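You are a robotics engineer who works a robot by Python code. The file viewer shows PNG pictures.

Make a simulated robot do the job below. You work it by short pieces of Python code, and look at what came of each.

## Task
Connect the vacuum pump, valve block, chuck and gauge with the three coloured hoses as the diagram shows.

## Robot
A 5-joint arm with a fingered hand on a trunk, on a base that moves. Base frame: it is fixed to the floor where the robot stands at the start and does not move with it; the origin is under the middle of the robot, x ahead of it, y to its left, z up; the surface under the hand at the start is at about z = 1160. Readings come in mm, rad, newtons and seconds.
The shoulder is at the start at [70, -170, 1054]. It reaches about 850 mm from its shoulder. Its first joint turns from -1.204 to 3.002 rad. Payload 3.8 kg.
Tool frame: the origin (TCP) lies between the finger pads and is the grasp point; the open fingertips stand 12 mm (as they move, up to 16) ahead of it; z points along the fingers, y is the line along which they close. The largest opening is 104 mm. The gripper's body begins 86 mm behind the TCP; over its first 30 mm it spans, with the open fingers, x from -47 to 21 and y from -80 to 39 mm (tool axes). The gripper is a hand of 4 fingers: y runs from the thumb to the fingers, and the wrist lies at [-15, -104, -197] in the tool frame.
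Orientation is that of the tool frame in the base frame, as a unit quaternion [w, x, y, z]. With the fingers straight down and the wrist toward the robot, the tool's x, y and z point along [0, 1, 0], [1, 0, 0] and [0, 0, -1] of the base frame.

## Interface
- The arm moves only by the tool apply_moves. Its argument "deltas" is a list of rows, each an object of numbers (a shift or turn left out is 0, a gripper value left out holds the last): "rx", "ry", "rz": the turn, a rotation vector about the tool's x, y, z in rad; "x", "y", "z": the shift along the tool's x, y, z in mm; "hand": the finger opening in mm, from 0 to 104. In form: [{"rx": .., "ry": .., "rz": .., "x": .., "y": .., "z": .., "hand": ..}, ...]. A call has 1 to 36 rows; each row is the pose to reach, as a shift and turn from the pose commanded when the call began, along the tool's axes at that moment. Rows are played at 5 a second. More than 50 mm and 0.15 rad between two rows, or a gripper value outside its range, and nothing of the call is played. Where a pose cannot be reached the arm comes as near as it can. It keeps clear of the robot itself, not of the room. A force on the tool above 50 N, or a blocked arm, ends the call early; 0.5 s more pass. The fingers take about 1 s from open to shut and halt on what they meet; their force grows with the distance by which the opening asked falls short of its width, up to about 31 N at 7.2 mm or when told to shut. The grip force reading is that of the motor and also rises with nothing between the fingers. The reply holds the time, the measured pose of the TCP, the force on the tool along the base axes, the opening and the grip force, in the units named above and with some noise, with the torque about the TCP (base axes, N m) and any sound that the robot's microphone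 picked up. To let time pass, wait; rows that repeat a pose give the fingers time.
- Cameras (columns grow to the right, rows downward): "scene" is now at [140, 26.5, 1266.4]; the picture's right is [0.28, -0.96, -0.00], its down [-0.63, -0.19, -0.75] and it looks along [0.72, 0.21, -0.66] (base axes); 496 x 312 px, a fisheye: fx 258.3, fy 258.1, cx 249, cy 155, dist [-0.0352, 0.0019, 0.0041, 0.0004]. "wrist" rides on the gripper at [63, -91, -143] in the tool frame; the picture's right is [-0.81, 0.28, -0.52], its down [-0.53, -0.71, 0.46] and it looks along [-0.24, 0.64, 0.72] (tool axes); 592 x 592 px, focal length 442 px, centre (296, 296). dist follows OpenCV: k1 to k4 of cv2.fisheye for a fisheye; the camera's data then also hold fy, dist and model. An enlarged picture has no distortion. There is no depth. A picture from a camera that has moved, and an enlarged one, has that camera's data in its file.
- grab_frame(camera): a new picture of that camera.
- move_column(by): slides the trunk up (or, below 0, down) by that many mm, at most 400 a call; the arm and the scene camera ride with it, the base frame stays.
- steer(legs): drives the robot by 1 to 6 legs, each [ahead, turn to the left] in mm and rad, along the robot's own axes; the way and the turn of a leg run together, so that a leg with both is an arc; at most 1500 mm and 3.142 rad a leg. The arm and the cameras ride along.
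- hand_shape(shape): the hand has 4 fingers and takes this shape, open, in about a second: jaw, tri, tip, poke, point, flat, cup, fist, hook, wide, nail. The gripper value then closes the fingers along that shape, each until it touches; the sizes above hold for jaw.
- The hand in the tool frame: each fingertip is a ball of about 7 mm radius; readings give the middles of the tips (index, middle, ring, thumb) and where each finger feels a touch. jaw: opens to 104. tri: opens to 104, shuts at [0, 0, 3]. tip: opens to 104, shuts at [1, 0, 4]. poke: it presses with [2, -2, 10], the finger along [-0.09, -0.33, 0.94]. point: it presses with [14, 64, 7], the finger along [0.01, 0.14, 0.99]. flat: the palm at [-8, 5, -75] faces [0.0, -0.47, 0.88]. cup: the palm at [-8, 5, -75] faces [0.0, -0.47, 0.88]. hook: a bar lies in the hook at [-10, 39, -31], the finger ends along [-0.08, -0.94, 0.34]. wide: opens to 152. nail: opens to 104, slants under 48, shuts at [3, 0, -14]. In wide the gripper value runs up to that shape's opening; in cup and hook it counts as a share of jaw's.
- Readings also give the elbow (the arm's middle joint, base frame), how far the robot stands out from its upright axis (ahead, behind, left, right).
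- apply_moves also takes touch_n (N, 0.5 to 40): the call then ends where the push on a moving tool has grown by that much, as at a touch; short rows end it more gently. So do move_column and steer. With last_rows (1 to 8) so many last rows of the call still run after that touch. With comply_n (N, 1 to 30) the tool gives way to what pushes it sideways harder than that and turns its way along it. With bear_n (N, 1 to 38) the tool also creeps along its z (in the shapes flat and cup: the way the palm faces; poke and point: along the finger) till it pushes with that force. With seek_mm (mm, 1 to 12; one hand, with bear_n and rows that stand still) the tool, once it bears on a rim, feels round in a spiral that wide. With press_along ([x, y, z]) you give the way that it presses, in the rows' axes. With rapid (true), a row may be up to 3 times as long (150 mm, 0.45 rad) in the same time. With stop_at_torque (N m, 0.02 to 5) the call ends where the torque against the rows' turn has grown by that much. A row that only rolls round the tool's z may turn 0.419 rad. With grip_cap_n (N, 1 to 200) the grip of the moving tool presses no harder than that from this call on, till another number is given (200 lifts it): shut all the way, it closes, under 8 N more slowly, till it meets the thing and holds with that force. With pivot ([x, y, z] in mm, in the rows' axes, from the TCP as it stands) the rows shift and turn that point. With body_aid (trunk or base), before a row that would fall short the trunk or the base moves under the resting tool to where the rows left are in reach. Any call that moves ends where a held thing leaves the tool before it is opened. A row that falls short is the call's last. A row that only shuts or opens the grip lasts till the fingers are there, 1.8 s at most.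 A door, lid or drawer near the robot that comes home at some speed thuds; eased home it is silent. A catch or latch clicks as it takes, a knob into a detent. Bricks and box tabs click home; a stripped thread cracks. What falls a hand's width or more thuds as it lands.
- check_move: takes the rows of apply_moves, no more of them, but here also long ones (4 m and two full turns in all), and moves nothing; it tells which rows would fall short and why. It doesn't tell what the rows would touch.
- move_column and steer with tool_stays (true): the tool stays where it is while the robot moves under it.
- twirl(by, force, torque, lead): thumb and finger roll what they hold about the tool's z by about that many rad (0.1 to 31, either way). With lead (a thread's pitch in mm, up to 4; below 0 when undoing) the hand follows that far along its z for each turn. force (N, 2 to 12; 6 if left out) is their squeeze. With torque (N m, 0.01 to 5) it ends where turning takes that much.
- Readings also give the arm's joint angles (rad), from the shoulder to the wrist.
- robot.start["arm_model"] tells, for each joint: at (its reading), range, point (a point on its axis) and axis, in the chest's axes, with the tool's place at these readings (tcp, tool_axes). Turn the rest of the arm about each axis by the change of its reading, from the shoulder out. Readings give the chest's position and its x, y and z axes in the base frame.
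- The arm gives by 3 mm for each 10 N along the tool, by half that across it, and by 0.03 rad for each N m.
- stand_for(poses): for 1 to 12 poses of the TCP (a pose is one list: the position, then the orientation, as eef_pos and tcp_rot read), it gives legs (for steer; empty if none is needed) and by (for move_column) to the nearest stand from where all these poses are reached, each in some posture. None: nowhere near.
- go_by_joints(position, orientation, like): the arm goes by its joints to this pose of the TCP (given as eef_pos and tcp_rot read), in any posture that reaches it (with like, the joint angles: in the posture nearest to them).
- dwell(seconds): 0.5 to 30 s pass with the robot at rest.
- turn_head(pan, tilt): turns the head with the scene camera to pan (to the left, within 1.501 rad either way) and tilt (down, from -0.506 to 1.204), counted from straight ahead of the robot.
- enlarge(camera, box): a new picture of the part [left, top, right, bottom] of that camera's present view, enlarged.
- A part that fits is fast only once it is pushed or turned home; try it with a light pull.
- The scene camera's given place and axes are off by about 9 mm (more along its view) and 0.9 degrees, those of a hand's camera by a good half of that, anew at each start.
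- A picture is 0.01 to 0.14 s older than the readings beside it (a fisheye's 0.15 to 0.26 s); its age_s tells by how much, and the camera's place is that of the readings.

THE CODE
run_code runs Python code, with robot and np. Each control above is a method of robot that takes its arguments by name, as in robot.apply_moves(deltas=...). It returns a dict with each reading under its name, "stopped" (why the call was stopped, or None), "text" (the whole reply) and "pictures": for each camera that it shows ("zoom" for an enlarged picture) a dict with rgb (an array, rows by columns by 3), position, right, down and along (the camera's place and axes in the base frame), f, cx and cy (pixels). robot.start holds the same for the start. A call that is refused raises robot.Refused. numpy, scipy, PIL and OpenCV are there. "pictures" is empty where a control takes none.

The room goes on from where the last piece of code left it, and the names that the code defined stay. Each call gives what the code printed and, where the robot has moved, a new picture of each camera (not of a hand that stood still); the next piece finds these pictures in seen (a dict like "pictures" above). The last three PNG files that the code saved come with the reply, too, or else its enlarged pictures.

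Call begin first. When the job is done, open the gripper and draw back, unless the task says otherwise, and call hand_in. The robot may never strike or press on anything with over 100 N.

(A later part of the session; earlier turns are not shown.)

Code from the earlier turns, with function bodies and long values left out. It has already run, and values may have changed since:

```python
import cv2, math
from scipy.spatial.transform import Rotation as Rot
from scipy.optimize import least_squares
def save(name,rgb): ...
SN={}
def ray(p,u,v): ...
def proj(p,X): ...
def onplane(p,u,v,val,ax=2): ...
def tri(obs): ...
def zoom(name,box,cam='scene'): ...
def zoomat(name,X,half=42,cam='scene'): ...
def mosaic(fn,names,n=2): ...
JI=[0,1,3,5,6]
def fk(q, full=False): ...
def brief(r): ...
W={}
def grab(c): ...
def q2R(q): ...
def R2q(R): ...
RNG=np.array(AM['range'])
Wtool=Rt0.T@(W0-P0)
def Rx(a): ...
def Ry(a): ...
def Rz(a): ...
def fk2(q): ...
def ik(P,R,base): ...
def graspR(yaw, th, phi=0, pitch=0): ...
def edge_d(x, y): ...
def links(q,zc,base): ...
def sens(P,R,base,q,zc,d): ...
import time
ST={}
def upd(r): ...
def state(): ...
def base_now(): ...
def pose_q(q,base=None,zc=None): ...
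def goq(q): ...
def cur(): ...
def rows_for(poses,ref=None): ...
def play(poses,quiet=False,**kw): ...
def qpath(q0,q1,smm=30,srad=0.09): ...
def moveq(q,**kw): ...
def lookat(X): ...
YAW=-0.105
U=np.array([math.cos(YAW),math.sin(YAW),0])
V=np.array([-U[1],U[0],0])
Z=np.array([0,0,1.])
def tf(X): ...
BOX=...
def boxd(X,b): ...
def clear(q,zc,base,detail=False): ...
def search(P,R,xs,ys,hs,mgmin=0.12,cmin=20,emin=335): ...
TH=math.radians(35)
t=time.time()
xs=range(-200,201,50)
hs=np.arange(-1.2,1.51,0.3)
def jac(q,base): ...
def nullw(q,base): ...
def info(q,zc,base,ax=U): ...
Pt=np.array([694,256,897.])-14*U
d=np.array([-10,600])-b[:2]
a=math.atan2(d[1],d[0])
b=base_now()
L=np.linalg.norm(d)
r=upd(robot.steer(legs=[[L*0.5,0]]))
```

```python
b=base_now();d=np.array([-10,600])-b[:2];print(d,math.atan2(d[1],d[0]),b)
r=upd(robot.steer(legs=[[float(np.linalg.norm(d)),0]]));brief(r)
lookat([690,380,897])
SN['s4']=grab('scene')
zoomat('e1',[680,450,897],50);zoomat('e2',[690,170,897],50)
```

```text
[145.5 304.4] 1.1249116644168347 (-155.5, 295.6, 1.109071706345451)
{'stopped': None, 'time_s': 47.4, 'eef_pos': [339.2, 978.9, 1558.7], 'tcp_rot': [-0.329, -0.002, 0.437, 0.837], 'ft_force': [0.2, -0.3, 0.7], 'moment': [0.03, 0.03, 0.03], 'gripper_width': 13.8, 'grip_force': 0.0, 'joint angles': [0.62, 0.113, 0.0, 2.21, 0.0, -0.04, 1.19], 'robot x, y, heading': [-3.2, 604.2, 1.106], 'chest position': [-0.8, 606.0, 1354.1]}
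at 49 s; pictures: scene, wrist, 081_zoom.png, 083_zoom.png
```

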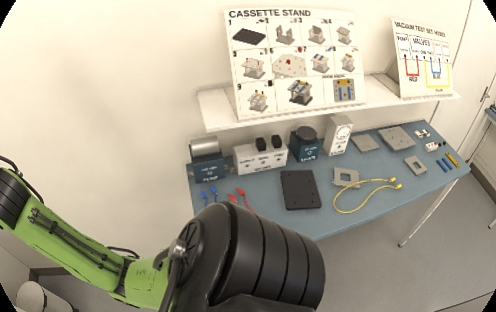

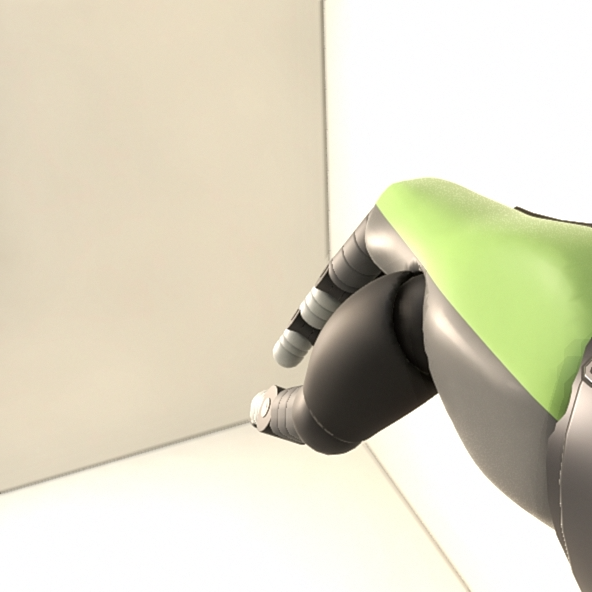

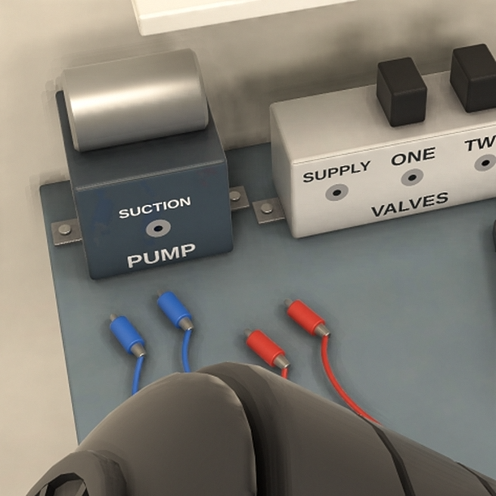

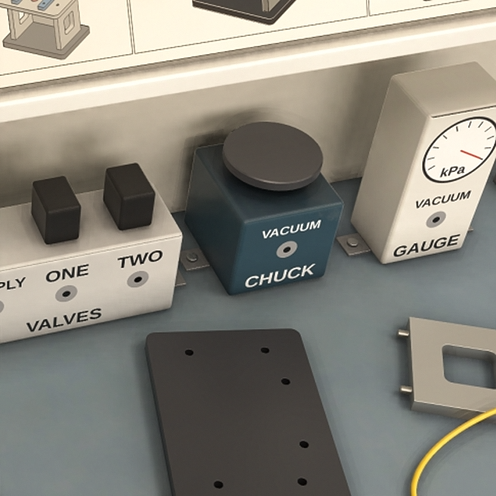

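```python
def refine(p,u,v,r=5):
    g=p['rgb'].astype(float).mean(2)
    for _ in range(3):
        ui,vi=int(round(u)),int(round(v));w=g[vi-r:vi+r+1,ui-r:ui+r+1]
        if w.shape!=(2*r+1,2*r+1): return u,v
        t=(w.min()+np.percentile(w,75))/2;m=np.maximum(t-w,0);yy,xx=np.mgrid[-r:r+1,-r:r+1]
        u=ui+(m*xx).sum()/m.sum();v=vi+(m*yy).sum()/m.sum()
    return u,v
OB={'pump':[('a1',171,182),('b1',139,221),('d1',186,232),('e1',158,229),('c1',220,137)],
'supply':[('a1',307.5,230.5),('b1',294,259),('d1',349,238),('e1',337,192),('c1',279,130)],
'one':[('a1',374,254.5),('b1',368.5,277),('d1',421,241),('d2',85,247),('e1',412,177),('e2',66,294),('c1',304,127)],
'two':[('a1',446,280.5),('b1',447.5,296.5),('d2',158,250),('e1',486,163),('e2',138,279),('c1',328,124),('c3',6,340)],
'chuck':[('a2',116,205.5),('b2',127,244.5),('d2',319,256),('e2',287,250),('c3',149.5,326)],
'gauge':[('a2',307,273.5),('b2',317.5,291.5),('e2',436,219),('c3',289.5,310.5)],
'h1':[('a1',430,369),('b1',441,378),('d2',185,330),('e2',189,352)],'h2':[('a1',289,451),('b1',320,444),('d2',145,453),('e2',218,484)]}
OB={k:[(n,)+(refine(SN[n],u,v,4) if n!='c1' else (u,v)) for n,u,v in o] for k,o in OB.items()}
OB.update({'blue1':[('a1',93,238),('b1',58,279),('d1',131,311),('e1',125,333)],'blue2':[('a1',139,243),('b1',107,284),('d1',179,301),('e1',173,308)],
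'red1':[('a1',145,295),('b1',129,325),('d1',235,351),('e1',264,346)],'red2':[('a1',197,298),('b1',183,327),('d1',282,335),('e1',305,316)]})
def corr(p,c):
    M=np.column_stack([p['right'],p['down'],p['along']]);Uu,_,Vt=np.linalg.svd(M);M=Uu@Vt
    M2=M@Rot.from_rotvec(c[:3]).as_matrix();q=dict(p)
    q['position']=np.array(p['position'])+M@c[3:6];q['right'],q['down'],q['along']=M2.T;return q
keys=list(OB)
def resid(x):
    out=[];cs={n:corr(SN[n],x[:6]) for n in set(o[0] for k in keys for o in OB[k])}
    for i,k in enumerate(keys):
        for n,u,v in OB[k]: out+=list((proj(cs[n],x[6+3*i:9+3*i])-[u,v])*(1 if i<8 else 0.5))
    return np.r_[out,x[:3]/0.012,x[3:6]/8]
x0=np.r_[np.zeros(6),np.concatenate([tri([(SN[n],u,v) for n,u,v in OB[k]])[0] for k in keys])]
s=least_squares(resid,x0,x_scale=np.r_[[0.001]*3,np.ones(len(x0)-3)]);CS=s.x[:6]
print(CS,np.sqrt(np.mean(s.fun**2)))
for i,k in enumerate(keys): W[k]=s.x[6+3*i:9+3*i];print(k,W[k].round(1),tf(W[k]).round(1))
def sc(p): return corr(SN[p] if isinstance(p,str) else p,CS)
print('shelf L',tri([(sc('s0'),179.5,21),(sc('s1'),226,(719-624)/2),(sc('c1'),181,49),(sc('d1'),97,22),(sc('e1'),138,22)]))
print('shelf L low',tri([(sc('d1'),100,36),(sc('e1'),141,35)]))
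print('table FL',tri([(sc('s0'),117,148),(sc('s1'),171,(915-624)/2)]))
print('pump BL,BR',tri([(sc('d1'),131,267),(sc('e1'),90,279),(sc('a1'),130,211),(sc('b1'),87,258)]),tri([(sc('d1'),256,270),(sc('e1'),231,250),(sc('a1'),227,247),(sc('b1'),196,288)]))
```

```text
[ 0.005  0.002 -0.007 -2.107 -0.827  5.986] 0.43521978535543915
pump [714.6 511.1 905.1] [657.1 583.1 905.1]
supply [701.1 376.7 904. ] [657.8 448.1 904. ]
one [695.2 317.4 903.5] [658.1 388.5 903.5]
two [689.1 258.2 903.2] [658.2 329.  903.2]
chuck [675.7 129.6 902.4] [658.4 199.7 902.4]
gauge [662.1  -6.7 901.6] [659.2  62.7 901.6]
h1 [629.1 240.7 872. ] [600.4 305.4 872. ]
h2 [512.2 281.3 871.3] [479.9 333.4 871.3]
blue1 [661.1 553.6 868.6] [599.4 619.8 868.6]
blue2 [670.9 515.9 868.4] [613.2 583.3 868.4]
red1 [613.9 466.3 868. ] [561.6 528.  868. ]
red2 [628.6 430.2 868. ] [580.1 493.7 868. ]
shelf L (array([ 625.395,  520.206, 1162.77 ]), [2.5, 3.0, 2.7, 0.6, 1.5])
shelf L low (array([ 625.942,  520.353, 1151.6  ]), [0.2, 0.2])
table FL (array([415.941, 631.367, 850.594]), [0.9, 0.9])
pump BL,BR (array([723.238, 564.186, 861.18 ]), [1.7, 1.4, 1.0, 1.1]) (array([712.149, 458.436, 861.084]), [1.4, 0.9, 0.2, 1.5])
at 49 s; pictures: none, as the robot has not moved
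```

```python
YAW=-0.101
U=np.array([math.cos(YAW),math.sin(YAW),0]);V=np.array([-U[1],U[0],0])
H={'blue':[(375,226),(350,238),(320,255),(297,272),(290,287),(298,297),(315,294),(335,280),(352,260),(370,238),(385,229),(395,226)],
'red':[(400,255),(375,278),(345,305),(327,335),(327,358),(345,367),(368,357),(385,330),(394,295),(403,268),(415,258),(425,255)],
'yellow':[(808,510),(780,475),(740,445),(700,422),(650,405),(600,399),(565,403),(546,425),(555,455),(590,475),(650,483),(720,490),(770,508),(803,542)]}
for k,h in H.items():
    X=np.array([onplane(sc('s0'),u/2,v/2,862) for u,v in h]);print(k,np.linalg.norm(np.diff(X,axis=0),axis=1).sum())
pl={'blue1':[(141,356),(111,314)],'blue2':[(187,330),(159,290)],'red1':[(284,365),(245,330)],'red2':[(324,335),(287,300)]}
for k,(a,b) in pl.items():
    A=onplane(sc('e1'),*a,868);B=onplane(sc('e1'),*b,868);print(k,A,B,math.degrees(math.atan2(*(B-A)[[1,0]])),np.linalg.norm(B-A))
for k in W:
    if k in('pump','supply','one','two','chuck','gauge'): print(k,tf(W[k]))
BOX['shelf']=([566,800],[-600,583],[1149,1163]);BOX['table']=([345,780],[-720,675],[810,860]);BOX['dev']=([657,780],[15,640],[850,1012])
TH=math.radians(38)
b=base_now()
for h in np.arange(0.5,1.3,0.1):
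    bb=(b[0],b[1],h)
    print('h',round(h,2))
    for q,zc,mg in ik(W['blue2'],graspR(0.27,TH),bb): print('   pick',q[JI].round(2),round(zc),round(mg,2),clear(q,zc,bb,True))
for h in np.arange(-0.1,0.7,0.1):
    bb=(b[0],b[1],h)
    for phi in (0,10,20):
      for nm in ('two','chuck'):
        for q,zc,mg in ik(W[nm]-14*U,graspR(YAW,TH,math.radians(phi)),bb):
            if zc>1000: print('   h',round(h,2),nm,phi,q[JI].round(2),round(zc),round(mg,2),round(clear(q,zc,bb)),info(q,zc,bb))
```

```text
blue 439.6564608345695
red 497.9811986442395
yellow 644.3507333877665
blue1 [637.304 548.853 868.   ] [681.198 559.057 868.   ] 13.08780913272043 45.063891938236175
blue2 [647.162 512.647 868.   ] [689.895 521.055 868.   ] 11.1313365415212 43.55217758340351
red1 [593.166 459.188 868.   ] [631.886 474.488 868.   ] 21.560874987214465 41.63367574858337
red2 [606.946 424.082 868.   ] [646.388 437.46  868.   ] 18.736766790341065 41.64930455994856
pump [659.425 580.506 905.116]
supply [659.572 445.508 904.036]
one [659.633 385.864 903.487]
two [659.526 326.335 903.155]
chuck [659.182 197.046 902.429]
gauge [659.412  60.078 901.616]
h 0.5
h 0.6
h 0.7
   pick [ 0.09  0.86  2.04 -1.9   2.25] 1142 0.11 {'shelf': (120, 11), 'poster': (142, 11), 'table': (-3, 3), 'dev': (77, 10), 'wall': (190, 10)}
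h 0.8
   pick [-0.18  0.91  1.9  -1.67  2.53] 1235 0.34 {'shelf': (120, 11), 'poster': (142, 11), 'table': (38, 10), 'dev': (77, 10), 'wall': (190, 10)}
h 0.9
   pick [-0.35  0.93  1.78 -1.52  2.73] 1295 0.28 {'shelf': (120, 11), 'poster': (142, 11), 'table': (38, 10), 'dev': (77, 10), 'wall': (190, 10)}
h 1.0
   pick [-0.47  0.93  1.65 -1.4   2.88] 1340 0.12 {'shelf': (120, 11), 'poster': (142, 11), 'table': (38, 10), 'dev': (77, 10), 'wall': (190, 10)}
h 1.1
h 1.2
   h -0.1 chuck 20 [ 0.7   0.36  0.95 -1.08  1.75] 1299 0.76 41 wf(u,v,z)=[-0.64 -0.73  0.24] roll/10mm(u,v,z)=[-0.7 -0.8  0.3]
   h 0.0 chuck 20 [ 0.71  0.42  0.51 -0.68  1.82] 1402 0.48 41 wf(u,v,z)=[-0.74 -0.46  0.49] roll/10mm(u,v,z)=[-0.9 -0.6  0.6]
   h 0.1 chuck 10 [ 0.47  0.61  1.22 -1.21  1.91] 1275 0.8 41 wf(u,v,z)=[-0.62 -0.69  0.38] roll/10mm(u,v,z)=[-0.8 -0.8  0.5]
   h 0.1 two 20 [ 0.59  0.46  1.54 -1.64  1.94] 1186 0.37 40 wf(u,v,z)=[-0.46 -0.88  0.12] roll/10mm(u,v,z)=[-0.6 -1.1  0.2]
   h 0.1 two 20 [ 0.83  0.48  1.6  -1.92  1.82] 1058 0.09 -30 wf(u,v,z)=[-0.53 -0.84 -0.13] roll/10mm(u,v,z)=[-0.7 -1.2 -0.2]
   h 0.2 chuck 0 [ 0.38  0.81  1.47 -1.43  1.95] 1190 0.58 37 wf(u,v,z)=[-0.69 -0.64  0.33] roll/10mm(u,v,z)=[-1.  -1.   0.5]
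   h 0.2 chuck 10 [ 0.36  0.65  1.01 -0.96  2.05] 1358 0.95 41 wf(u,v,z)=[-0.53 -0.63  0.57] roll/10mm(u,v,z)=[-0.6 -0.7  0.6]
   h 0.2 two 20 [ 0.36  0.5   1.27 -1.2   2.13] 1346 0.8 40 wf(u,v,z)=[-0.34 -0.85  0.41] roll/10mm(u,v,z)=[-0.4 -0.9  0.5]
   h 0.3 chuck 0 [ 0.17  0.85  1.31 -1.2   2.17] 1285 0.8 37 wf(u,v,z)=[-0.56 -0.57  0.59] roll/10mm(u,v,z)=[-0.8 -0.8  0.8]
   h 0.3 two 10 [ 0.29  0.69  1.56 -1.52  2.16] 1250 0.49 40 wf(u,v,z)=[-0.44 -0.82  0.37] roll/10mm(u,v,z)=[-0.6 -1.1  0.5]
   h 0.3 chuck 10 [ 0.3   0.69  0.8  -0.76  2.16] 1412 0.77 41 wf(u,v,z)=[-0.48 -0.52  0.71] roll/10mm(u,v,z)=[-0.5 -0.6  0.8]
   h 0.3 two 20 [ 0.29  0.54  1.03 -0.95  2.24] 1424 0.76 40 wf(u,v,z)=[-0.26 -0.78  0.56] roll/10mm(u,v,z)=[-0.3 -0.8  0.6]
   h 0.4 two 0 [ 0.2   0.87  1.69 -1.68  2.21] 1198 0.33 38 wf(u,v,z)=[-0.5  -0.79  0.35] roll/10mm(u,v,z)=[-0.8 -1.3  0.6]
   h 0.4 chuck 0 [ 0.04  0.88  1.16 -1.04  2.34] 1344 0.66 37 wf(u,v,z)=[-0.45 -0.48  0.75] roll/10mm(u,v,z)=[-0.6 -0.6  1. ]
   h 0.4 two 10 [ 0.12  0.73  1.38 -1.27  2.35] 1341 0.65 40 wf(u,v,z)=[-0.32 -0.74  0.59] roll/10mm(u,v,z)=[-0.4 -0.9  0.8]
   h 0.4 chuck 10 [ 0.29  0.72  0.56 -0.58  2.24] 1449 0.53 41 wf(u,v,z)=[-0.5  -0.32  0.81] roll/10mm(u,v,z)=[-0.7 -0.4  1. ]
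   h 0.4 two 20 [ 0.27  0.58  0.78 -0.74  2.33] 1476 0.67 40 wf(u,v,z)=[-0.23 -0.68  0.69] roll/10mm(u,v,z)=[-0.2 -0.7  0.7]
   h 0.5 two 0 [-0.02  0.89  1.53 -1.45  2.45] 1295 0.56 38 wf(u,v,z)=[-0.38 -0.69  0.62] roll/10mm(u,v,z)=[-0.6 -1.1  0.9]
   h 0.5 chuck 0 [-0.06  0.89  1.   -0.9   2.48] 1387 0.53 37 wf(u,v,z)=[-0.36 -0.37  0.86] roll/10mm(u,v,z)=[-0.5 -0.5  1.1]
   h 0.5 two 10 [ 0.02  0.75  1.21 -1.09  2.49] 1401 0.51 40 wf(u,v,z)=[-0.22 -0.65  0.73] roll/10mm(u,v,z)=[-0.3 -0.8  0.9]
   h 0.5 chuck 10 [ 0.36  0.75  0.22 -0.35  2.26] 1469 0.19 41 wf(u,v,z)=[-0.67  0.29  0.69] roll/10mm(u,v,z)=[-7.6  3.3  7.8]
   h 0.6 two 0 [-0.15  0.89  1.37 -1.29  2.61] 1357 0.39 38 wf(u,v,z)=[-0.28 -0.58  0.77] roll/10mm(u,v,z)=[-0.4 -0.9  1.2]
   h 0.6 chuck 0 [-0.12  0.89  0.83 -0.77  2.59] 1419 0.41 37 wf(u,v,z)=[-0.3  -0.24  0.92] roll/10mm(u,v,z)=[-0.4 -0.3  1.3]
   h 0.6 two 10 [-0.04  0.76  1.03 -0.94  2.61] 1446 0.39 40 wf(u,v,z)=[-0.14 -0.54  0.83] roll/10mm(u,v,z)=[-0.2 -0.7  1.1]
at 49 s; pictures: none, as the robot has not moved
```

```python
def clear_all(q,zc,base):
    d=clear(q,zc,base,True);P,R=pose_q(q,base,zc)
    pts=np.array([P+R@np.array(x) for x in ([0,0,0],[0,25,-10],[0,-25,-10],[-10,35,-45],[0,-30,-50],[-25,20,-35])])
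    f={k:round(float((boxd(pts,b)-14).min())) for k,b in BOX.items()}
    return min(v[0] for v in d.values()),min(f.values()),min(d,key=lambda k:d[k][0]),min(f,key=f.get)
def chk(states,n=25):
    """states: list of (q,zc,base); linear interpolation"""
    worst=[(1e9,None),(1e9,None)]
    for i,(a,b) in enumerate(zip(states[:-1],states[1:])):
        for t in np.linspace(0,1,n):
            q=np.array(a[0])*(1-t)+np.array(b[0])*t;zc=a[1]*(1-t)+b[1]*t;bs=np.array(a[2])*(1-t)+np.array(b[2])*t
            c=clear_all(q,zc,bs)
            if c[0]<worst[0][0]: worst[0]=(c[0],c[2],i,round(t,2))
            if c[1]<worst[1][0]: worst[1]=(c[1],c[3],i,round(t,2))
    return worst
def now(): return (np.array(ST['joint angles']),ST['chest position'][2],np.array(base_now()))
def ikbest(P,R,base,qref=None,zmin=1000):
    s=[x for x in ik(P,R,base) if x[1]>zmin]
    if not s: return None
    return min(s,key=lambda x:np.abs(x[0]-(qref if qref is not None else np.array([0,.8,0,1.3,0,-1.3,2.5]))).sum())
state()
b=np.array(base_now());bb=np.array([b[0],b[1],0.88])
Ph=W['blue2']+[-70,-10,110]
qh,zh,mg=ikbest(Ph,graspR(0.21,TH),bb);print(qh,zh,mg)
s0=now()
qv=np.array([0.0,0.6,0,2.0,0,-1.0,2.0])
for path in ([s0,(qh,s0[1],s0[2]),(qh,zh,bb)],[s0,(qv,s0[1],s0[2]),(qh,s0[1],s0[2]),(qh,zh,s0[2]),(qh,zh,bb)]):
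    print(chk(path))
print(np.array([p[0] for p in qpath(s0[0],qh)])[::3].round())
print(robot.check_move(deltas=rows_for(qpath(s0[0],qh)[:36]))['text'])
```

```text
[-0.484  0.954  0.     2.045  0.    -1.737  2.865] 1383.1007977285553 0.136781736488087
Traceback (most recent call last):
  File "code24", line 13, in chk
    c=clear_all(q,zc,bs)
  File "code24", line 3, in clear_all
    d=clear(q,zc,base,True);P,R=pose_q(q,base,zc)
  File "code18", line 11, in clear
    S,E,Wr=links(q,zc,base);P,R=pose_q(q,base,zc)
                                ~~~~~~^^^^^^^^^^^
  File "code13", line 11, in pose_q
    base=base or base_now(); zc=ST['chest position'][2] if zc is None else zc
         ^^^^^^^^^^^^^^^^^^
ValueError: The truth value of an array with more than one element is ambiguous. Use a.any() or a.all()
at 49 s; pictures: scene, wrist
```

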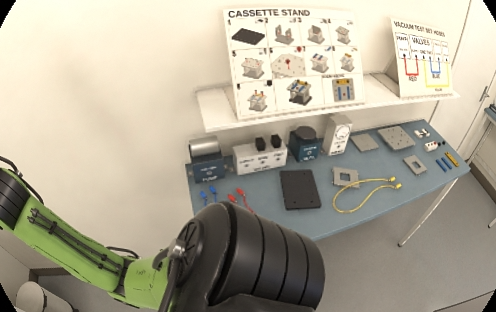

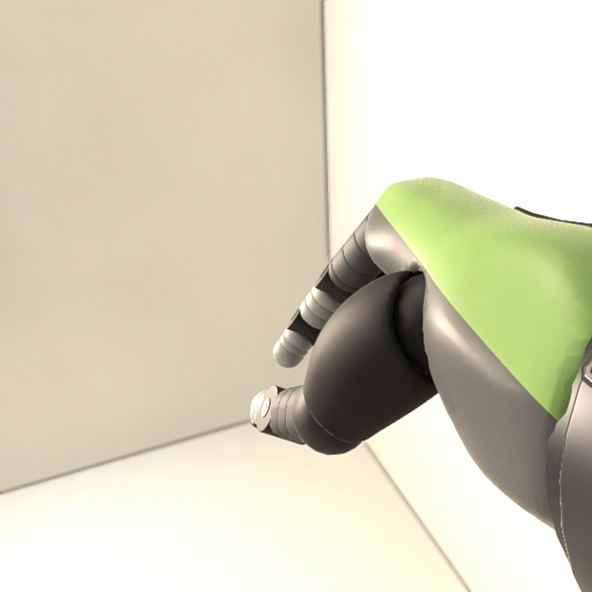

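```python
def pose_q(q,base=None,zc=None):
    base=base_now() if base is None else base; zc=ST['chest position'][2] if zc is None else zc
    P,R,E,Wr=fk2(q);Rb=Rz(base[2]); return Rb@P+[base[0],base[1],zc],Rb@R
Ph=W['blue2']+[-45,-10,100]
qh,zh,mg=ikbest(Ph,graspR(0.21,TH),bb);print(qh,zh,mg)
for path in ([s0,(qh,s0[1],s0[2]),(qh,zh,bb)],[s0,(qv,s0[1],s0[2]),(qh,s0[1],s0[2]),(qh,zh,s0[2]),(qh,zh,bb)]):
    print(chk(path))
print(np.array([p[0] for p in qpath(s0[0],qh)])[::3].round())
print(robot.check_move(deltas=rows_for(qpath(s0[0],qh)[:36]))['text'])
```

```text
[-0.423  0.939  0.     1.947  0.    -1.675  2.813] 1380.9267638264316 0.1887688624915982
[(60, 'shelf', 1, np.float64(1.0)), (67, 'dev', 1, np.float64(0.38))]
[(60, 'shelf', 3, np.float64(1.0)), (67, 'dev', 3, np.float64(0.38))]
[[ 349.  992. 1542.]
 [ 384. 1029. 1478.]
 [ 419. 1052. 1406.]
 [ 453. 1060. 1327.]
 [ 487. 1049. 1243.]
 [ 520. 1019. 1159.]
 [ 549.  971. 1084.]
 [ 575.  907. 1020.]
 [ 597.  831.  974.]
 [ 617.  743.  946.]
 [ 632.  654.  942.]]
every row is in reach
fingertips at the last pose, as now bent (base frame): [[640.0, 643.0, 939.0], [599.0, 643.0, 974.0], [580.0, 637.0, 971.0], [627.0, 669.0, 940.0]]
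at 49 s; pictures: scene, wrist
```

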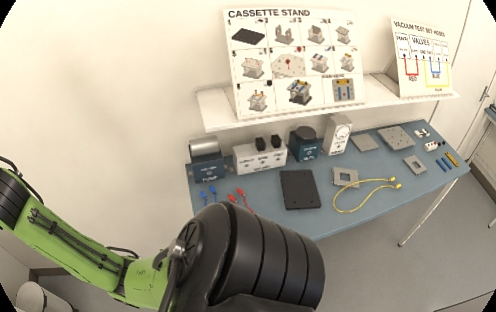

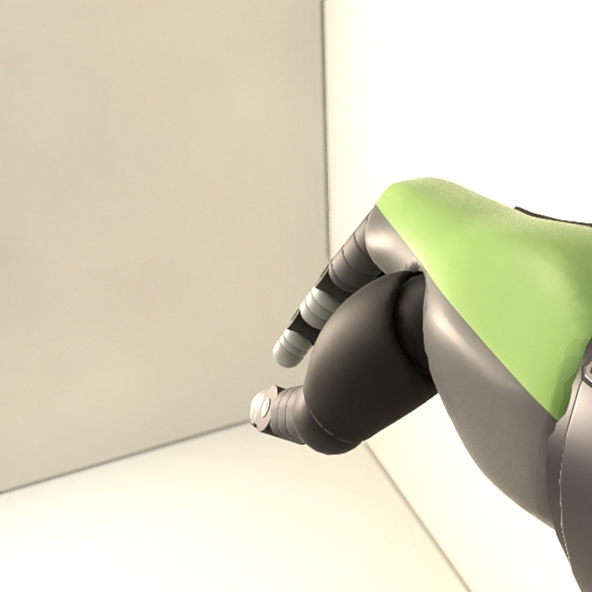

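```python
def col(z,**kw):
    r=upd(robot.move_column(by=float(z-ST['chest position'][2]),**kw));return r
col(1381)
moveq(qh)
lookat(W['blue2'])
print(ST['stands out'])
```

```text
{'stopped': None, 'time_s': 56.8, 'eef_pos': [634.3, 648.3, 965.4], 'tcp_rot': [-0.07, 0.921, 0.208, 0.321], 'ft_force': [-0.6, 0.7, 0.0], 'moment': [-0.01, -0.01, -0.05], 'gripper_width': 13.8, 'grip_force': 0.1, 'joint angles': [-0.438, 0.949, 0.0, 1.948, 0.0, -1.669, 2.829], 'robot x, y, heading': [-3.2, 604.2, 1.106], 'chest position': [-1.2, 603.9, 1377.2]}
  >> joints allow a turn about the tool's z of: [0.0, 0.0]
[364.0, 272.0, 309.0, 576.0]
at 58 s; pictures: scene, wrist
```

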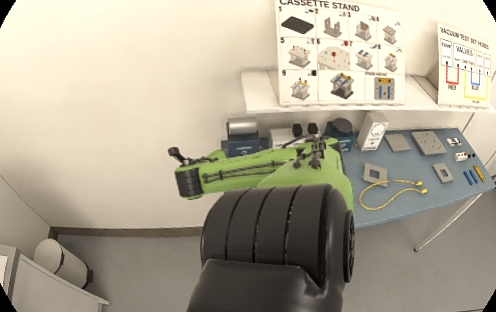

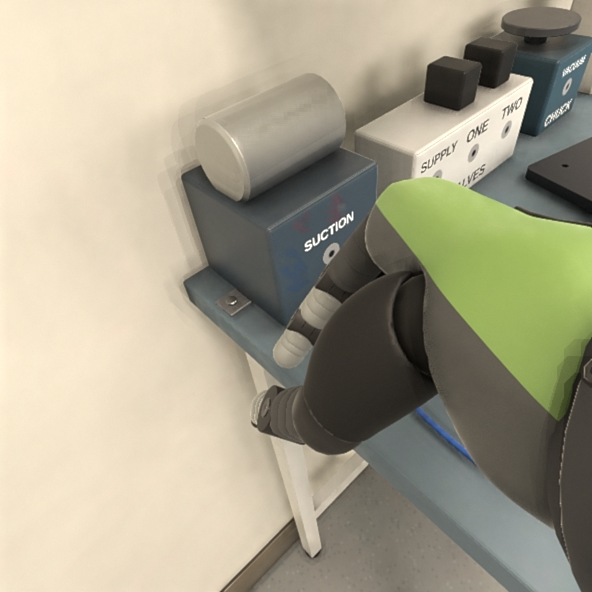

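```python
def wsnap(name):
    p=dict(grab('wrist'));p['tool']=cur();SN[name]=p;return p
def turn_to(h,**kw):
    return upd(robot.steer(legs=[[0,float(h-base_now()[2])]],**kw))
def mark(p,pts,c=None):
    im=p['rgb'].copy();pc=corr(p,c) if c is not None else p
    for X in pts:
        if (np.array(X)-pc['position'])@pc['along']<10: continue
        u,v=proj(pc,X)
        if abs(u)<5000 and abs(v)<5000: cv2.circle(im,(int(round(u)),int(round(v))),9,(255,0,255),1)
    return im
PORTS=['pump','supply','one','two','chuck','gauge']
state();wsnap('k1')
r=turn_to(0.88);brief(r);state();wsnap('k2')
b=base_now();s=ikbest(W['blue2']+[-80,-10,70],graspR(0.21,TH),b);print(s,chk([now(),(s[0],s[1],b)]))
moveq(s[0],quiet=True);state();wsnap('k3')
mosaic('k.png',[mark(SN[k],[W[x] for x in W if x in OB]) for k in ['k1','k2','k3']],2)
```

```text
{'stopped': None, 'time_s': 60.0, 'eef_pos': [626.4, 502.6, 966.9], 'tcp_rot': [-0.034, 0.94, 0.1, 0.323], 'ft_force': [-0.1, 0.4, 0.9], 'moment': [0.0, 0.02, 0.01], 'gripper_width': 13.8, 'grip_force': 0.0, 'joint angles': [-0.433, 0.941, 0.0, 1.937, 0.0, -1.658, 2.82], 'robot x, y, heading': [-1.1, 605.4, 0.882], 'chest position': [-0.8, 604.4, 1383.2]}
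(array([-0.507,  0.96 ,  0.   ,  2.086,  0.   , -1.764,  2.885]), 1339.037924114965, np.float64(0.11663846515248277)) [(57, 'shelf', 0, np.float64(0.0)), (64, 'table', 0, np.float64(1.0))]
at 62 s; pictures: scene, wrist, k.png
```

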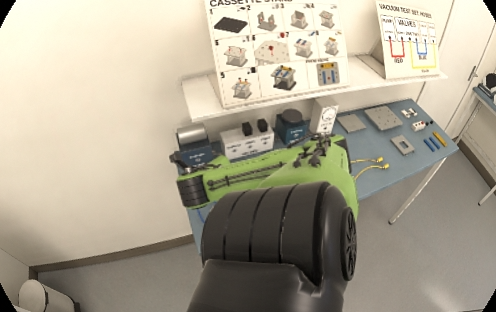

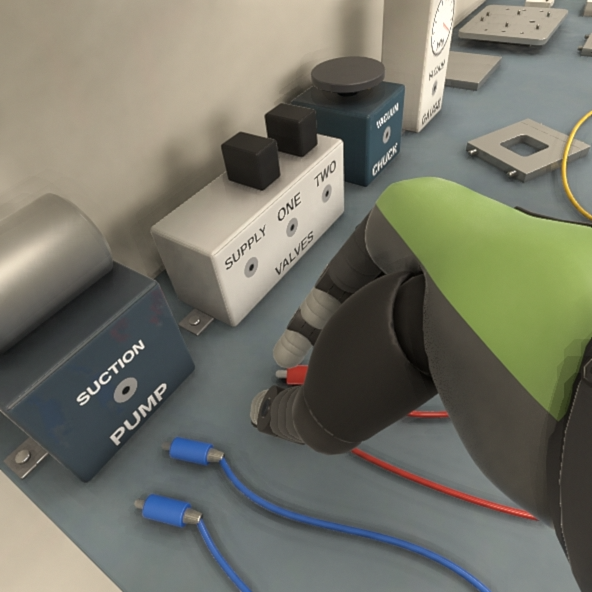

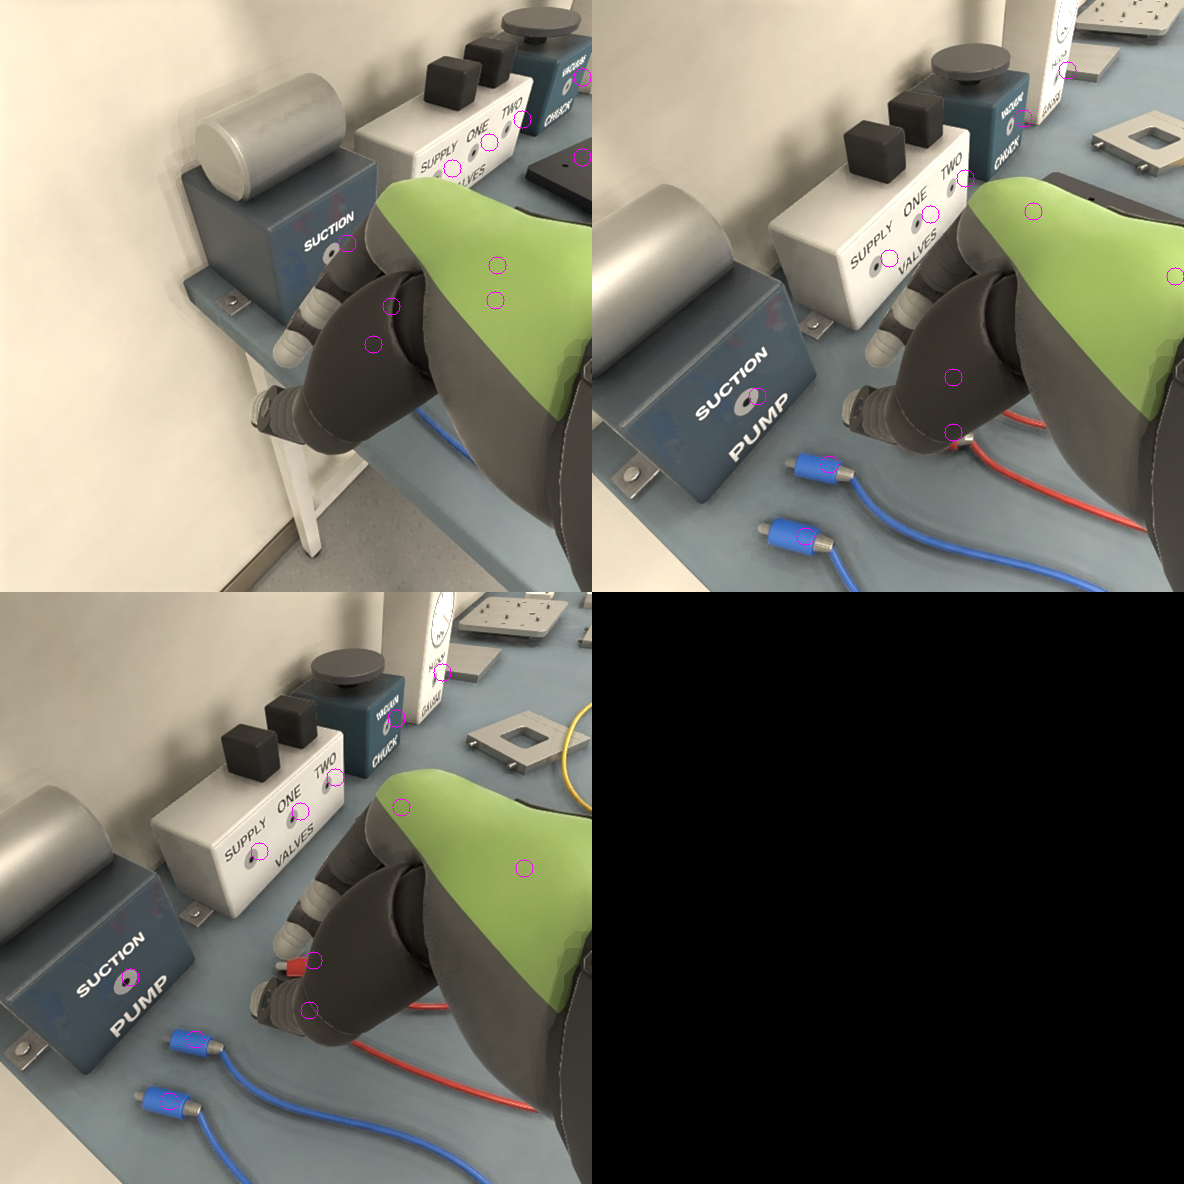

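```python
def mk_fkw():
    q0=np.array(ST['joint angles']);P,R=cur();Pc,Rc=fk2(q0)[:2];Rb=R@Rc.T;o=P-Rb@Pc
    def f(q,dz=0):
        a,b=fk2(q)[:2];return Rb@a+o+[0,0,dz],Rb@b
    return f
def fullq(x): q=np.zeros(7);q[JI]=x[:5];return q
def solve5(X,d,pt,dt,q0=None,dz=0,f=None):
    f=f or mk_fkw();q0=np.array(ST['joint angles']) if q0 is None else q0
    def res(x):
        P,R=f(fullq(x),dz);return np.r_[P+R@pt-X,200*(R@dt-d)]
    s=least_squares(res,q0[JI],method='lm');return fullq(s.x),np.linalg.norm(s.fun)
def solve6(Pt,Rt_,q0=None,f=None):
    f=f or mk_fkw();q0=np.array(ST['joint angles']) if q0 is None else q0
    def res(x):
        P,R=f(fullq(x),x[5]*300);return np.r_[P-Pt,200*Rot.from_matrix(R@Rt_.T).as_rotvec()]
    s=least_squares(res,np.r_[q0[JI],0],method='lm');return fullq(s.x),s.x[5]*300,np.linalg.norm(s.fun)
def margin(q): return min(min(q[j]-RNG[j,0],RNG[j,1]-q[j]) for j in JI)
def qpath(q0,q1,smm=20,srad=0.07):
    f=mk_fkw();q0=np.array(q0,float);q1=np.array(q1,float)
    ts=np.linspace(0,1,400);ps=[f(q0+(q1-q0)*t) for t in ts]
    out=[];last=ps[0]
    for p in ps[1:]:
        if np.linalg.norm(p[0]-last[0])>smm or Rot.from_matrix(last[1].T@p[1]).magnitude()>srad: out.append(p);last=p
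    out.append(ps[-1]);return out
def axis_t(th): return np.array([math.cos(th),0,math.sin(th)])
def dirv(yaw,pitch=0): return np.array([math.cos(yaw)*math.cos(pitch),math.sin(yaw)*math.cos(pitch),math.sin(pitch)])
views=[([560,500,960],-0.1,0),([600,560,930],0.25,0),([620,470,925],0.0,0.15),([600,420,950],-0.15,-0.1),([640,540,930],0.15,-0.1),([580,530,990],0.1,-0.2)]
q=np.array(ST['joint angles']);s0=now();plan=[]
for X,yw,pt_ in views:
    for dz in (0,-30,30,-60,60,-90):
        q1,e=solve5(np.array(X,float),dirv(yw,pt_),np.zeros(3),axis_t(TH),q,dz)
        if e<0.1 and margin(q1)>0.1: break
    print(X,dz,q1[JI].round(2),round(e,2),round(margin(q1),2),clear_all(q1,s0[1]+dz,s0[2]))
    plan.append((q1,s0[1]+dz,s0[2]))
print(chk([s0]+plan))
```

```text
[560, 500, 960] -90 [-0.29  0.89  2.19 -2.29  2.84] 0.0 -0.29 (103, 86, 'shelf', 'table')
[600, 560, 930] 0 [-0.39  0.79  1.94 -1.52  2.82] 0.0 0.18 (91, 56, 'shelf', 'table')
[620, 470, 925] -90 [-0.46  1.02  2.02 -1.88  3.06] 0.0 -0.06 (82, 51, 'table', 'table')
[600, 420, 950] 30 [-0.36  0.83  1.7  -1.84  2.84] 0.0 0.16 (38, 76, 'shelf', 'table')
[640, 540, 930] 0 [-0.2   0.77  1.75 -1.66  2.64] 0.0 0.35 (80, 56, 'shelf', 'table')
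[580, 530, 990] 60 [-0.27  0.73  1.9  -1.86  2.64] 0.0 0.15 (80, 116, 'shelf', 'table')
[(38, 'shelf', 3, np.float64(1.0)), (49, 'table', 2, np.float64(0.46))]
at 62 s; pictures: none, as the robot has not moved
```

```python
pl2=[plan[1],plan[4],plan[3],plan[5]]
print(chk([now()]+pl2))
for i,(q1,z1,_) in enumerate(pl2):
    if z1>ST['chest position'][2]+8: col(z1)
    moveq(q1,quiet=True);state();wsnap('k%d'%(4+i));print(np.array(ST['joint angles'])-q1,ST['chest position'],ST['eef_pos'])
mosaic('k.png',[mark(SN[k],[W[x] for x in W if x in OB]) for k in ['k4','k5','k6','k7']],2)
```

```text
[(37, 'shelf', 3, np.float64(0.12)), (56, 'table', 0, np.float64(1.0))]
[ 0.002 -0.005  0.     0.002  0.    -0.005 -0.001] [-0.7, 604.7, 1383.2] [601.4, 560.0, 929.8]
[-0.002  0.     0.     0.001  0.     0.005  0.004] [-0.8, 604.5, 1383.2] [641.3, 538.9, 929.7]
[-0.001  0.     0.     0.001  0.    -0.002  0.002] [-2.2, 605.0, 1412.1] [599.6, 420.6, 949.7]
[-0.     0.001  0.     0.005  0.    -0.005  0.001] [-1.6, 603.4, 1443.8] [580.0, 530.0, 991.9]
at 72 s; pictures: scene, wrist, k.png
```

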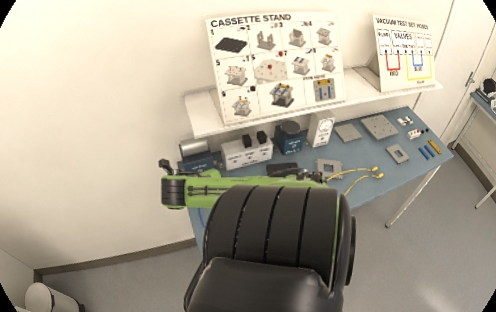

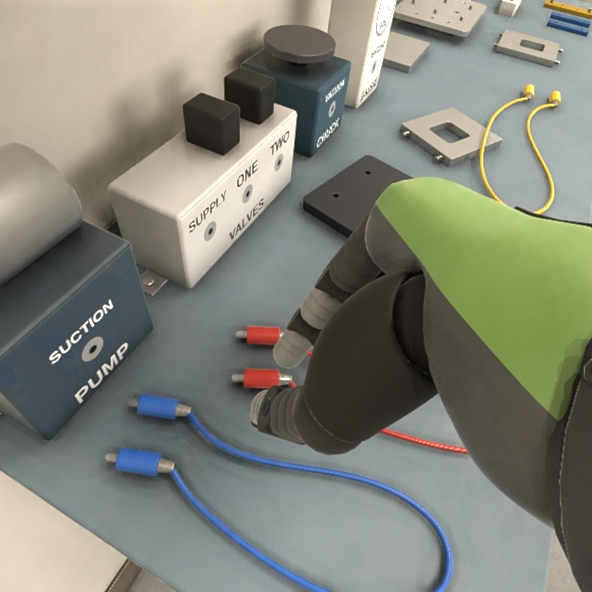

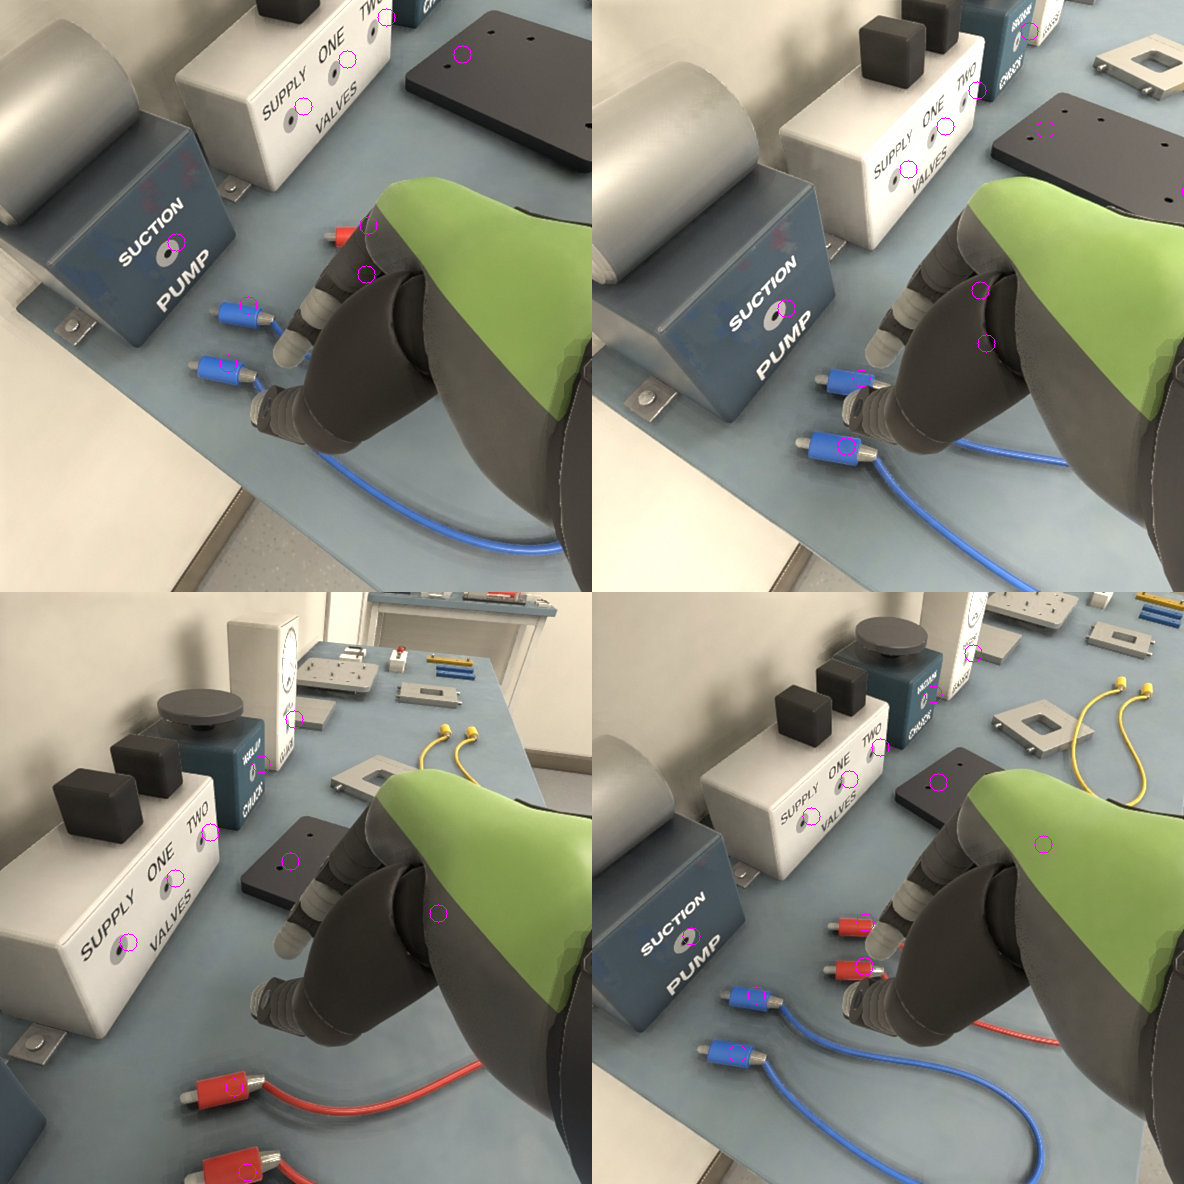

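```python
WO={'pump':[('k1',331,253),('k2',154,402),('k3',126,389),('k4',168,253),('k5',183,316),('k7',93,348)],
'supply':[('k2',284,266),('k3',251,267),('k4',291,120),('k5',302,180),('k6',119,358),('k7',210,231)],
'one':[('k1',474,152),('k2',325,223),('k3',292,227),('k4',334,73),('k5',340,137),('k6',166,295),('k7',248,193)],
'two':[('k1',508,128),('k2',359,187),('k3',327,193),('k4',373,31),('k5',372,102),('k6',202,248),('k7',279,162)],
'chuck':[('k1',567,86),('k2',419,126),('k3',387,134),('k5',425,41),('k6',253,180),('k7',332,109)],
'h1':[('k1',566,165),('k4',447,66),('k5',438,138),('k6',279,275),('k7',336,195)]}
WO={k:[(n,)+refine(SN[n],u,v,3) for n,u,v in o] for k,o in WO.items()}
def blobc(p,u,v,colr,r=32):
    im=p['rgb'].astype(int);R_,G_,B_=im[...,0],im[...,1],im[...,2]
    m={'blue':(B_-R_>60)&(B_-G_>35),'red':(R_-G_>60)&(R_-B_>60),'yellow':(R_-B_>70)&(G_-B_>55)&(R_>G_)}[colr].astype(np.uint8)
    m=cv2.morphologyEx(m,cv2.MORPH_OPEN,np.ones((3,3),np.uint8))
    n,lab,st,cen=cv2.connectedComponentsWithStats(m);l=lab[int(v),int(u)];return tuple(cen[l])
WO['blue1']=[(n,)+blobc(SN[n],u,v,'blue') for n,u,v in [('k2',200,536),('k3',165,509),('k4',219,370),('k5',243,449),('k7',138,461)]]
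WO['blue2']=[(n,)+blobc(SN[n],u,v,'blue') for n,u,v in [('k2',225,468),('k3',190,450),('k4',239,315),('k7',157,407)]]
wk=list(WO)
def residw(x,prior=True):
    out=[];cs={n:corr(SN[n],x[:6]) for n in set(o[0] for k in wk for o in WO[k])}
    for i,k in enumerate(wk):
        for n,u,v in WO[k]: out+=list((proj(cs[n],x[6+3*i:9+3*i])-[u,v]))
    pr=np.concatenate([(x[6+3*i:9+3*i]-W[k])/4 for i,k in enumerate(wk)])
    return np.r_[out,x[:3]/0.012,x[3:6]/4,pr]
x0=np.r_[np.zeros(6),np.concatenate([W[k] for k in wk])]
s=least_squares(residw,x0,x_scale=np.r_[[0.001]*3,np.ones(len(x0)-3)]);CW=s.x[:6];print(CW,np.sqrt(np.mean(s.fun**2)))
j=0
for i,k in enumerate(wk):
    print(k,s.x[6+3*i:9+3*i].round(1),(s.x[6+3*i:9+3*i]-W[k]).round(1),[(o[0],s.fun[j+2*m:j+2*m+2].round(1).tolist()) for m,o in enumerate(WO[k])]);j+=2*len(WO[k])
for k in ['k1','k2','k3','k4','k5','k6','k7']:
    P,R=SN[k]['tool'];print(k,R.T@(SN[k]['position']-P),R.T@SN[k]['along'],SN[k]['age_s'])
```

```text
[-0.002  0.005 -0.002  4.825 -4.135 -9.905] 0.945334279252101
pump [719.3 510.9 899.1] [ 4.7 -0.1 -6. ] [('k1', [1.4, -0.7]), ('k2', [2.4, -1.1]), ('k3', [-2.3, -0.5]), ('k4', [0.2, -0.2]), ('k5', [-0.9, 1.2]), ('k7', [-0.4, 1.2])]
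supply [703.5 378.  901.6] [ 2.3  1.3 -2.5] [('k2', [1.6, -0.5]), ('k3', [-2.1, -0.5]), ('k4', [0.1, -0.1]), ('k5', [0.1, 0.7]), ('k6', [0.1, -0.5]), ('k7', [0.0, 1.0])]
one [697.9 317.6 900.6] [ 2.7  0.2 -2.9] [('k1', [0.7, -0.4]), ('k2', [1.3, -0.3]), ('k3', [-1.8, -0.6]), ('k4', [0.1, 0.3]), ('k5', [-0.2, 0.7]), ('k6', [-0.0, -0.6]), ('k7', [-0.1, 0.8])]
two [691.5 258.4 900.8] [ 2.4  0.2 -2.4] [('k1', [0.4, -0.3]), ('k2', [1.2, -0.3]), ('k3', [-1.6, -0.6]), ('k4', [0.2, 0.3]), ('k5', [-0.2, 0.5]), ('k6', [0.0, -0.6]), ('k7', [-0.1, 0.9])]
chuck [674.5 129.  900.7] [-1.2 -0.6 -1.7] [('k1', [2.7, 0.7]), ('k2', [0.4, -0.9]), ('k3', [-1.4, -0.9]), ('k5', [-0.9, 1.0]), ('k6', [0.1, -0.6]), ('k7', [-1.5, 0.9])]
h1 [631.2 241.3 870.5] [ 2.1  0.6 -1.4] [('k1', [0.2, -0.5]), ('k4', [-0.1, 0.2]), ('k5', [0.1, 0.5]), ('k6', [-0.0, -0.8]), ('k7', [-0.1, 0.6])]
blue1 [662.2 554.4 866.1] [ 1.1  0.8 -2.4] [('k2', [2.5, -1.5]), ('k3', [-2.6, -0.5]), ('k4', [-0.0, -0.7]), ('k5', [-0.2, 1.4]), ('k7', [0.4, 1.2])]
blue2 [672.2 516.9 864.7] [ 1.2  1.1 -3.7] [('k2', [2.0, -1.0]), ('k3', [-2.3, -0.2]), ('k4', [0.1, -0.2]), ('k7', [0.1, 1.4])]
k1 [  62.992  -92.011 -143.012] [-0.246  0.646  0.723] 0.029
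k2 [  63.072  -90.159 -143.246] [-0.244  0.644  0.725] 0.025
k3 [  61.914  -88.725 -143.461] [-0.245  0.643  0.725] 0.051
k4 [  61.537  -91.955 -144.527] [-0.243  0.645  0.725] 0.049
k5 [  62.826  -90.287 -143.741] [-0.245  0.645  0.724] 0.048
k6 [  63.684  -88.839 -141.736] [-0.245  0.645  0.724] 0.03
k7 [  62.438  -90.016 -143.342] [-0.241  0.645  0.725] 0.044
at 72 s; pictures: none, as the robot has not moved
```

```python
for i in range(8):
    r=state();g=robot.grab_frame(camera='wrist');p=g['pictures']['wrist']
    print(r['eef_pos'],r['tcp_rot'],r['chest position'],r['joint angles'],p['position'],np.round(refine(p,93,348,3),2),r['ft_force'])
print(g['text'],g.keys())
```

```text
[580.0, 529.9, 991.9] [-0.024, 0.972, 0.043, 0.23] [-1.6, 603.5, 1443.8] [-0.269, 0.73, 0.0, 1.902, 0.0, -1.861, 2.639] [ 563.6  614.6 1150.5] [ 92.48 349.05] [-1.2, 0.6, -0.5]
[580.0, 529.9, 992.0] [-0.024, 0.972, 0.043, 0.23] [-1.7, 603.5, 1443.8] [-0.269, 0.73, 0.0, 1.902, 0.0, -1.861, 2.639] [ 563.6  614.6 1150.5] [ 92.56 349.14] [-0.2, -0.2, -0.9]
[580.1, 529.9, 992.0] [-0.024, 0.972, 0.043, 0.23] [-1.7, 603.5, 1443.8] [-0.269, 0.73, 0.0, 1.902, 0.0, -1.861, 2.639] [ 563.6  614.6 1150.5] [ 92.61 349.09] [-0.2, -0.1, -0.7]
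[580.0, 529.9, 992.0] [-0.024, 0.972, 0.043, 0.23] [-1.7, 603.5, 1443.8] [-0.269, 0.73, 0.0, 1.902, 0.0, -1.861, 2.639] [ 563.6  614.6 1150.5] [ 92.59 349.03] [0.0, -0.4, 0.2]
[580.0, 529.9, 991.9] [-0.024, 0.972, 0.043, 0.23] [-1.7, 603.5, 1443.8] [-0.269, 0.73, 0.0, 1.902, 0.0, -1.861, 2.639] [ 563.6  614.6 1150.5] [ 92.52 349.03] [-0.3, -0.3, -0.4]
[580.0, 529.9, 991.9] [-0.024, 0.972, 0.043, 0.23] [-1.7, 603.5, 1443.8] [-0.269, 0.73, 0.0, 1.902, 0.0, -1.861, 2.639] [ 563.6  614.6 1150.5] [ 92.55 349.02] [-0.3, 0.5, 0.2]
[580.0, 529.9, 992.0] [-0.024, 0.972, 0.043, 0.23] [-1.7, 603.5, 1443.8] [-0.269, 0.73, 0.0, 1.902, 0.0, -1.861, 2.639] [ 563.6  614.6 1150.5] [ 92.55 349.06] [-0.2, -0.3, 0.5]
[580.0, 529.9, 992.0] [-0.024, 0.972, 0.043, 0.23] [-1.7, 603.5, 1443.8] [-0.269, 0.73, 0.0, 1.902, 0.0, -1.861, 2.639] [ 563.6  614.6 1150.5] [ 92.57 349.06] [-0.6, 0.0, -0.5]
taken dict_keys(['stopped', 'text', 'taken', 'pictures'])
at 76 s; pictures: scene, wrist
```

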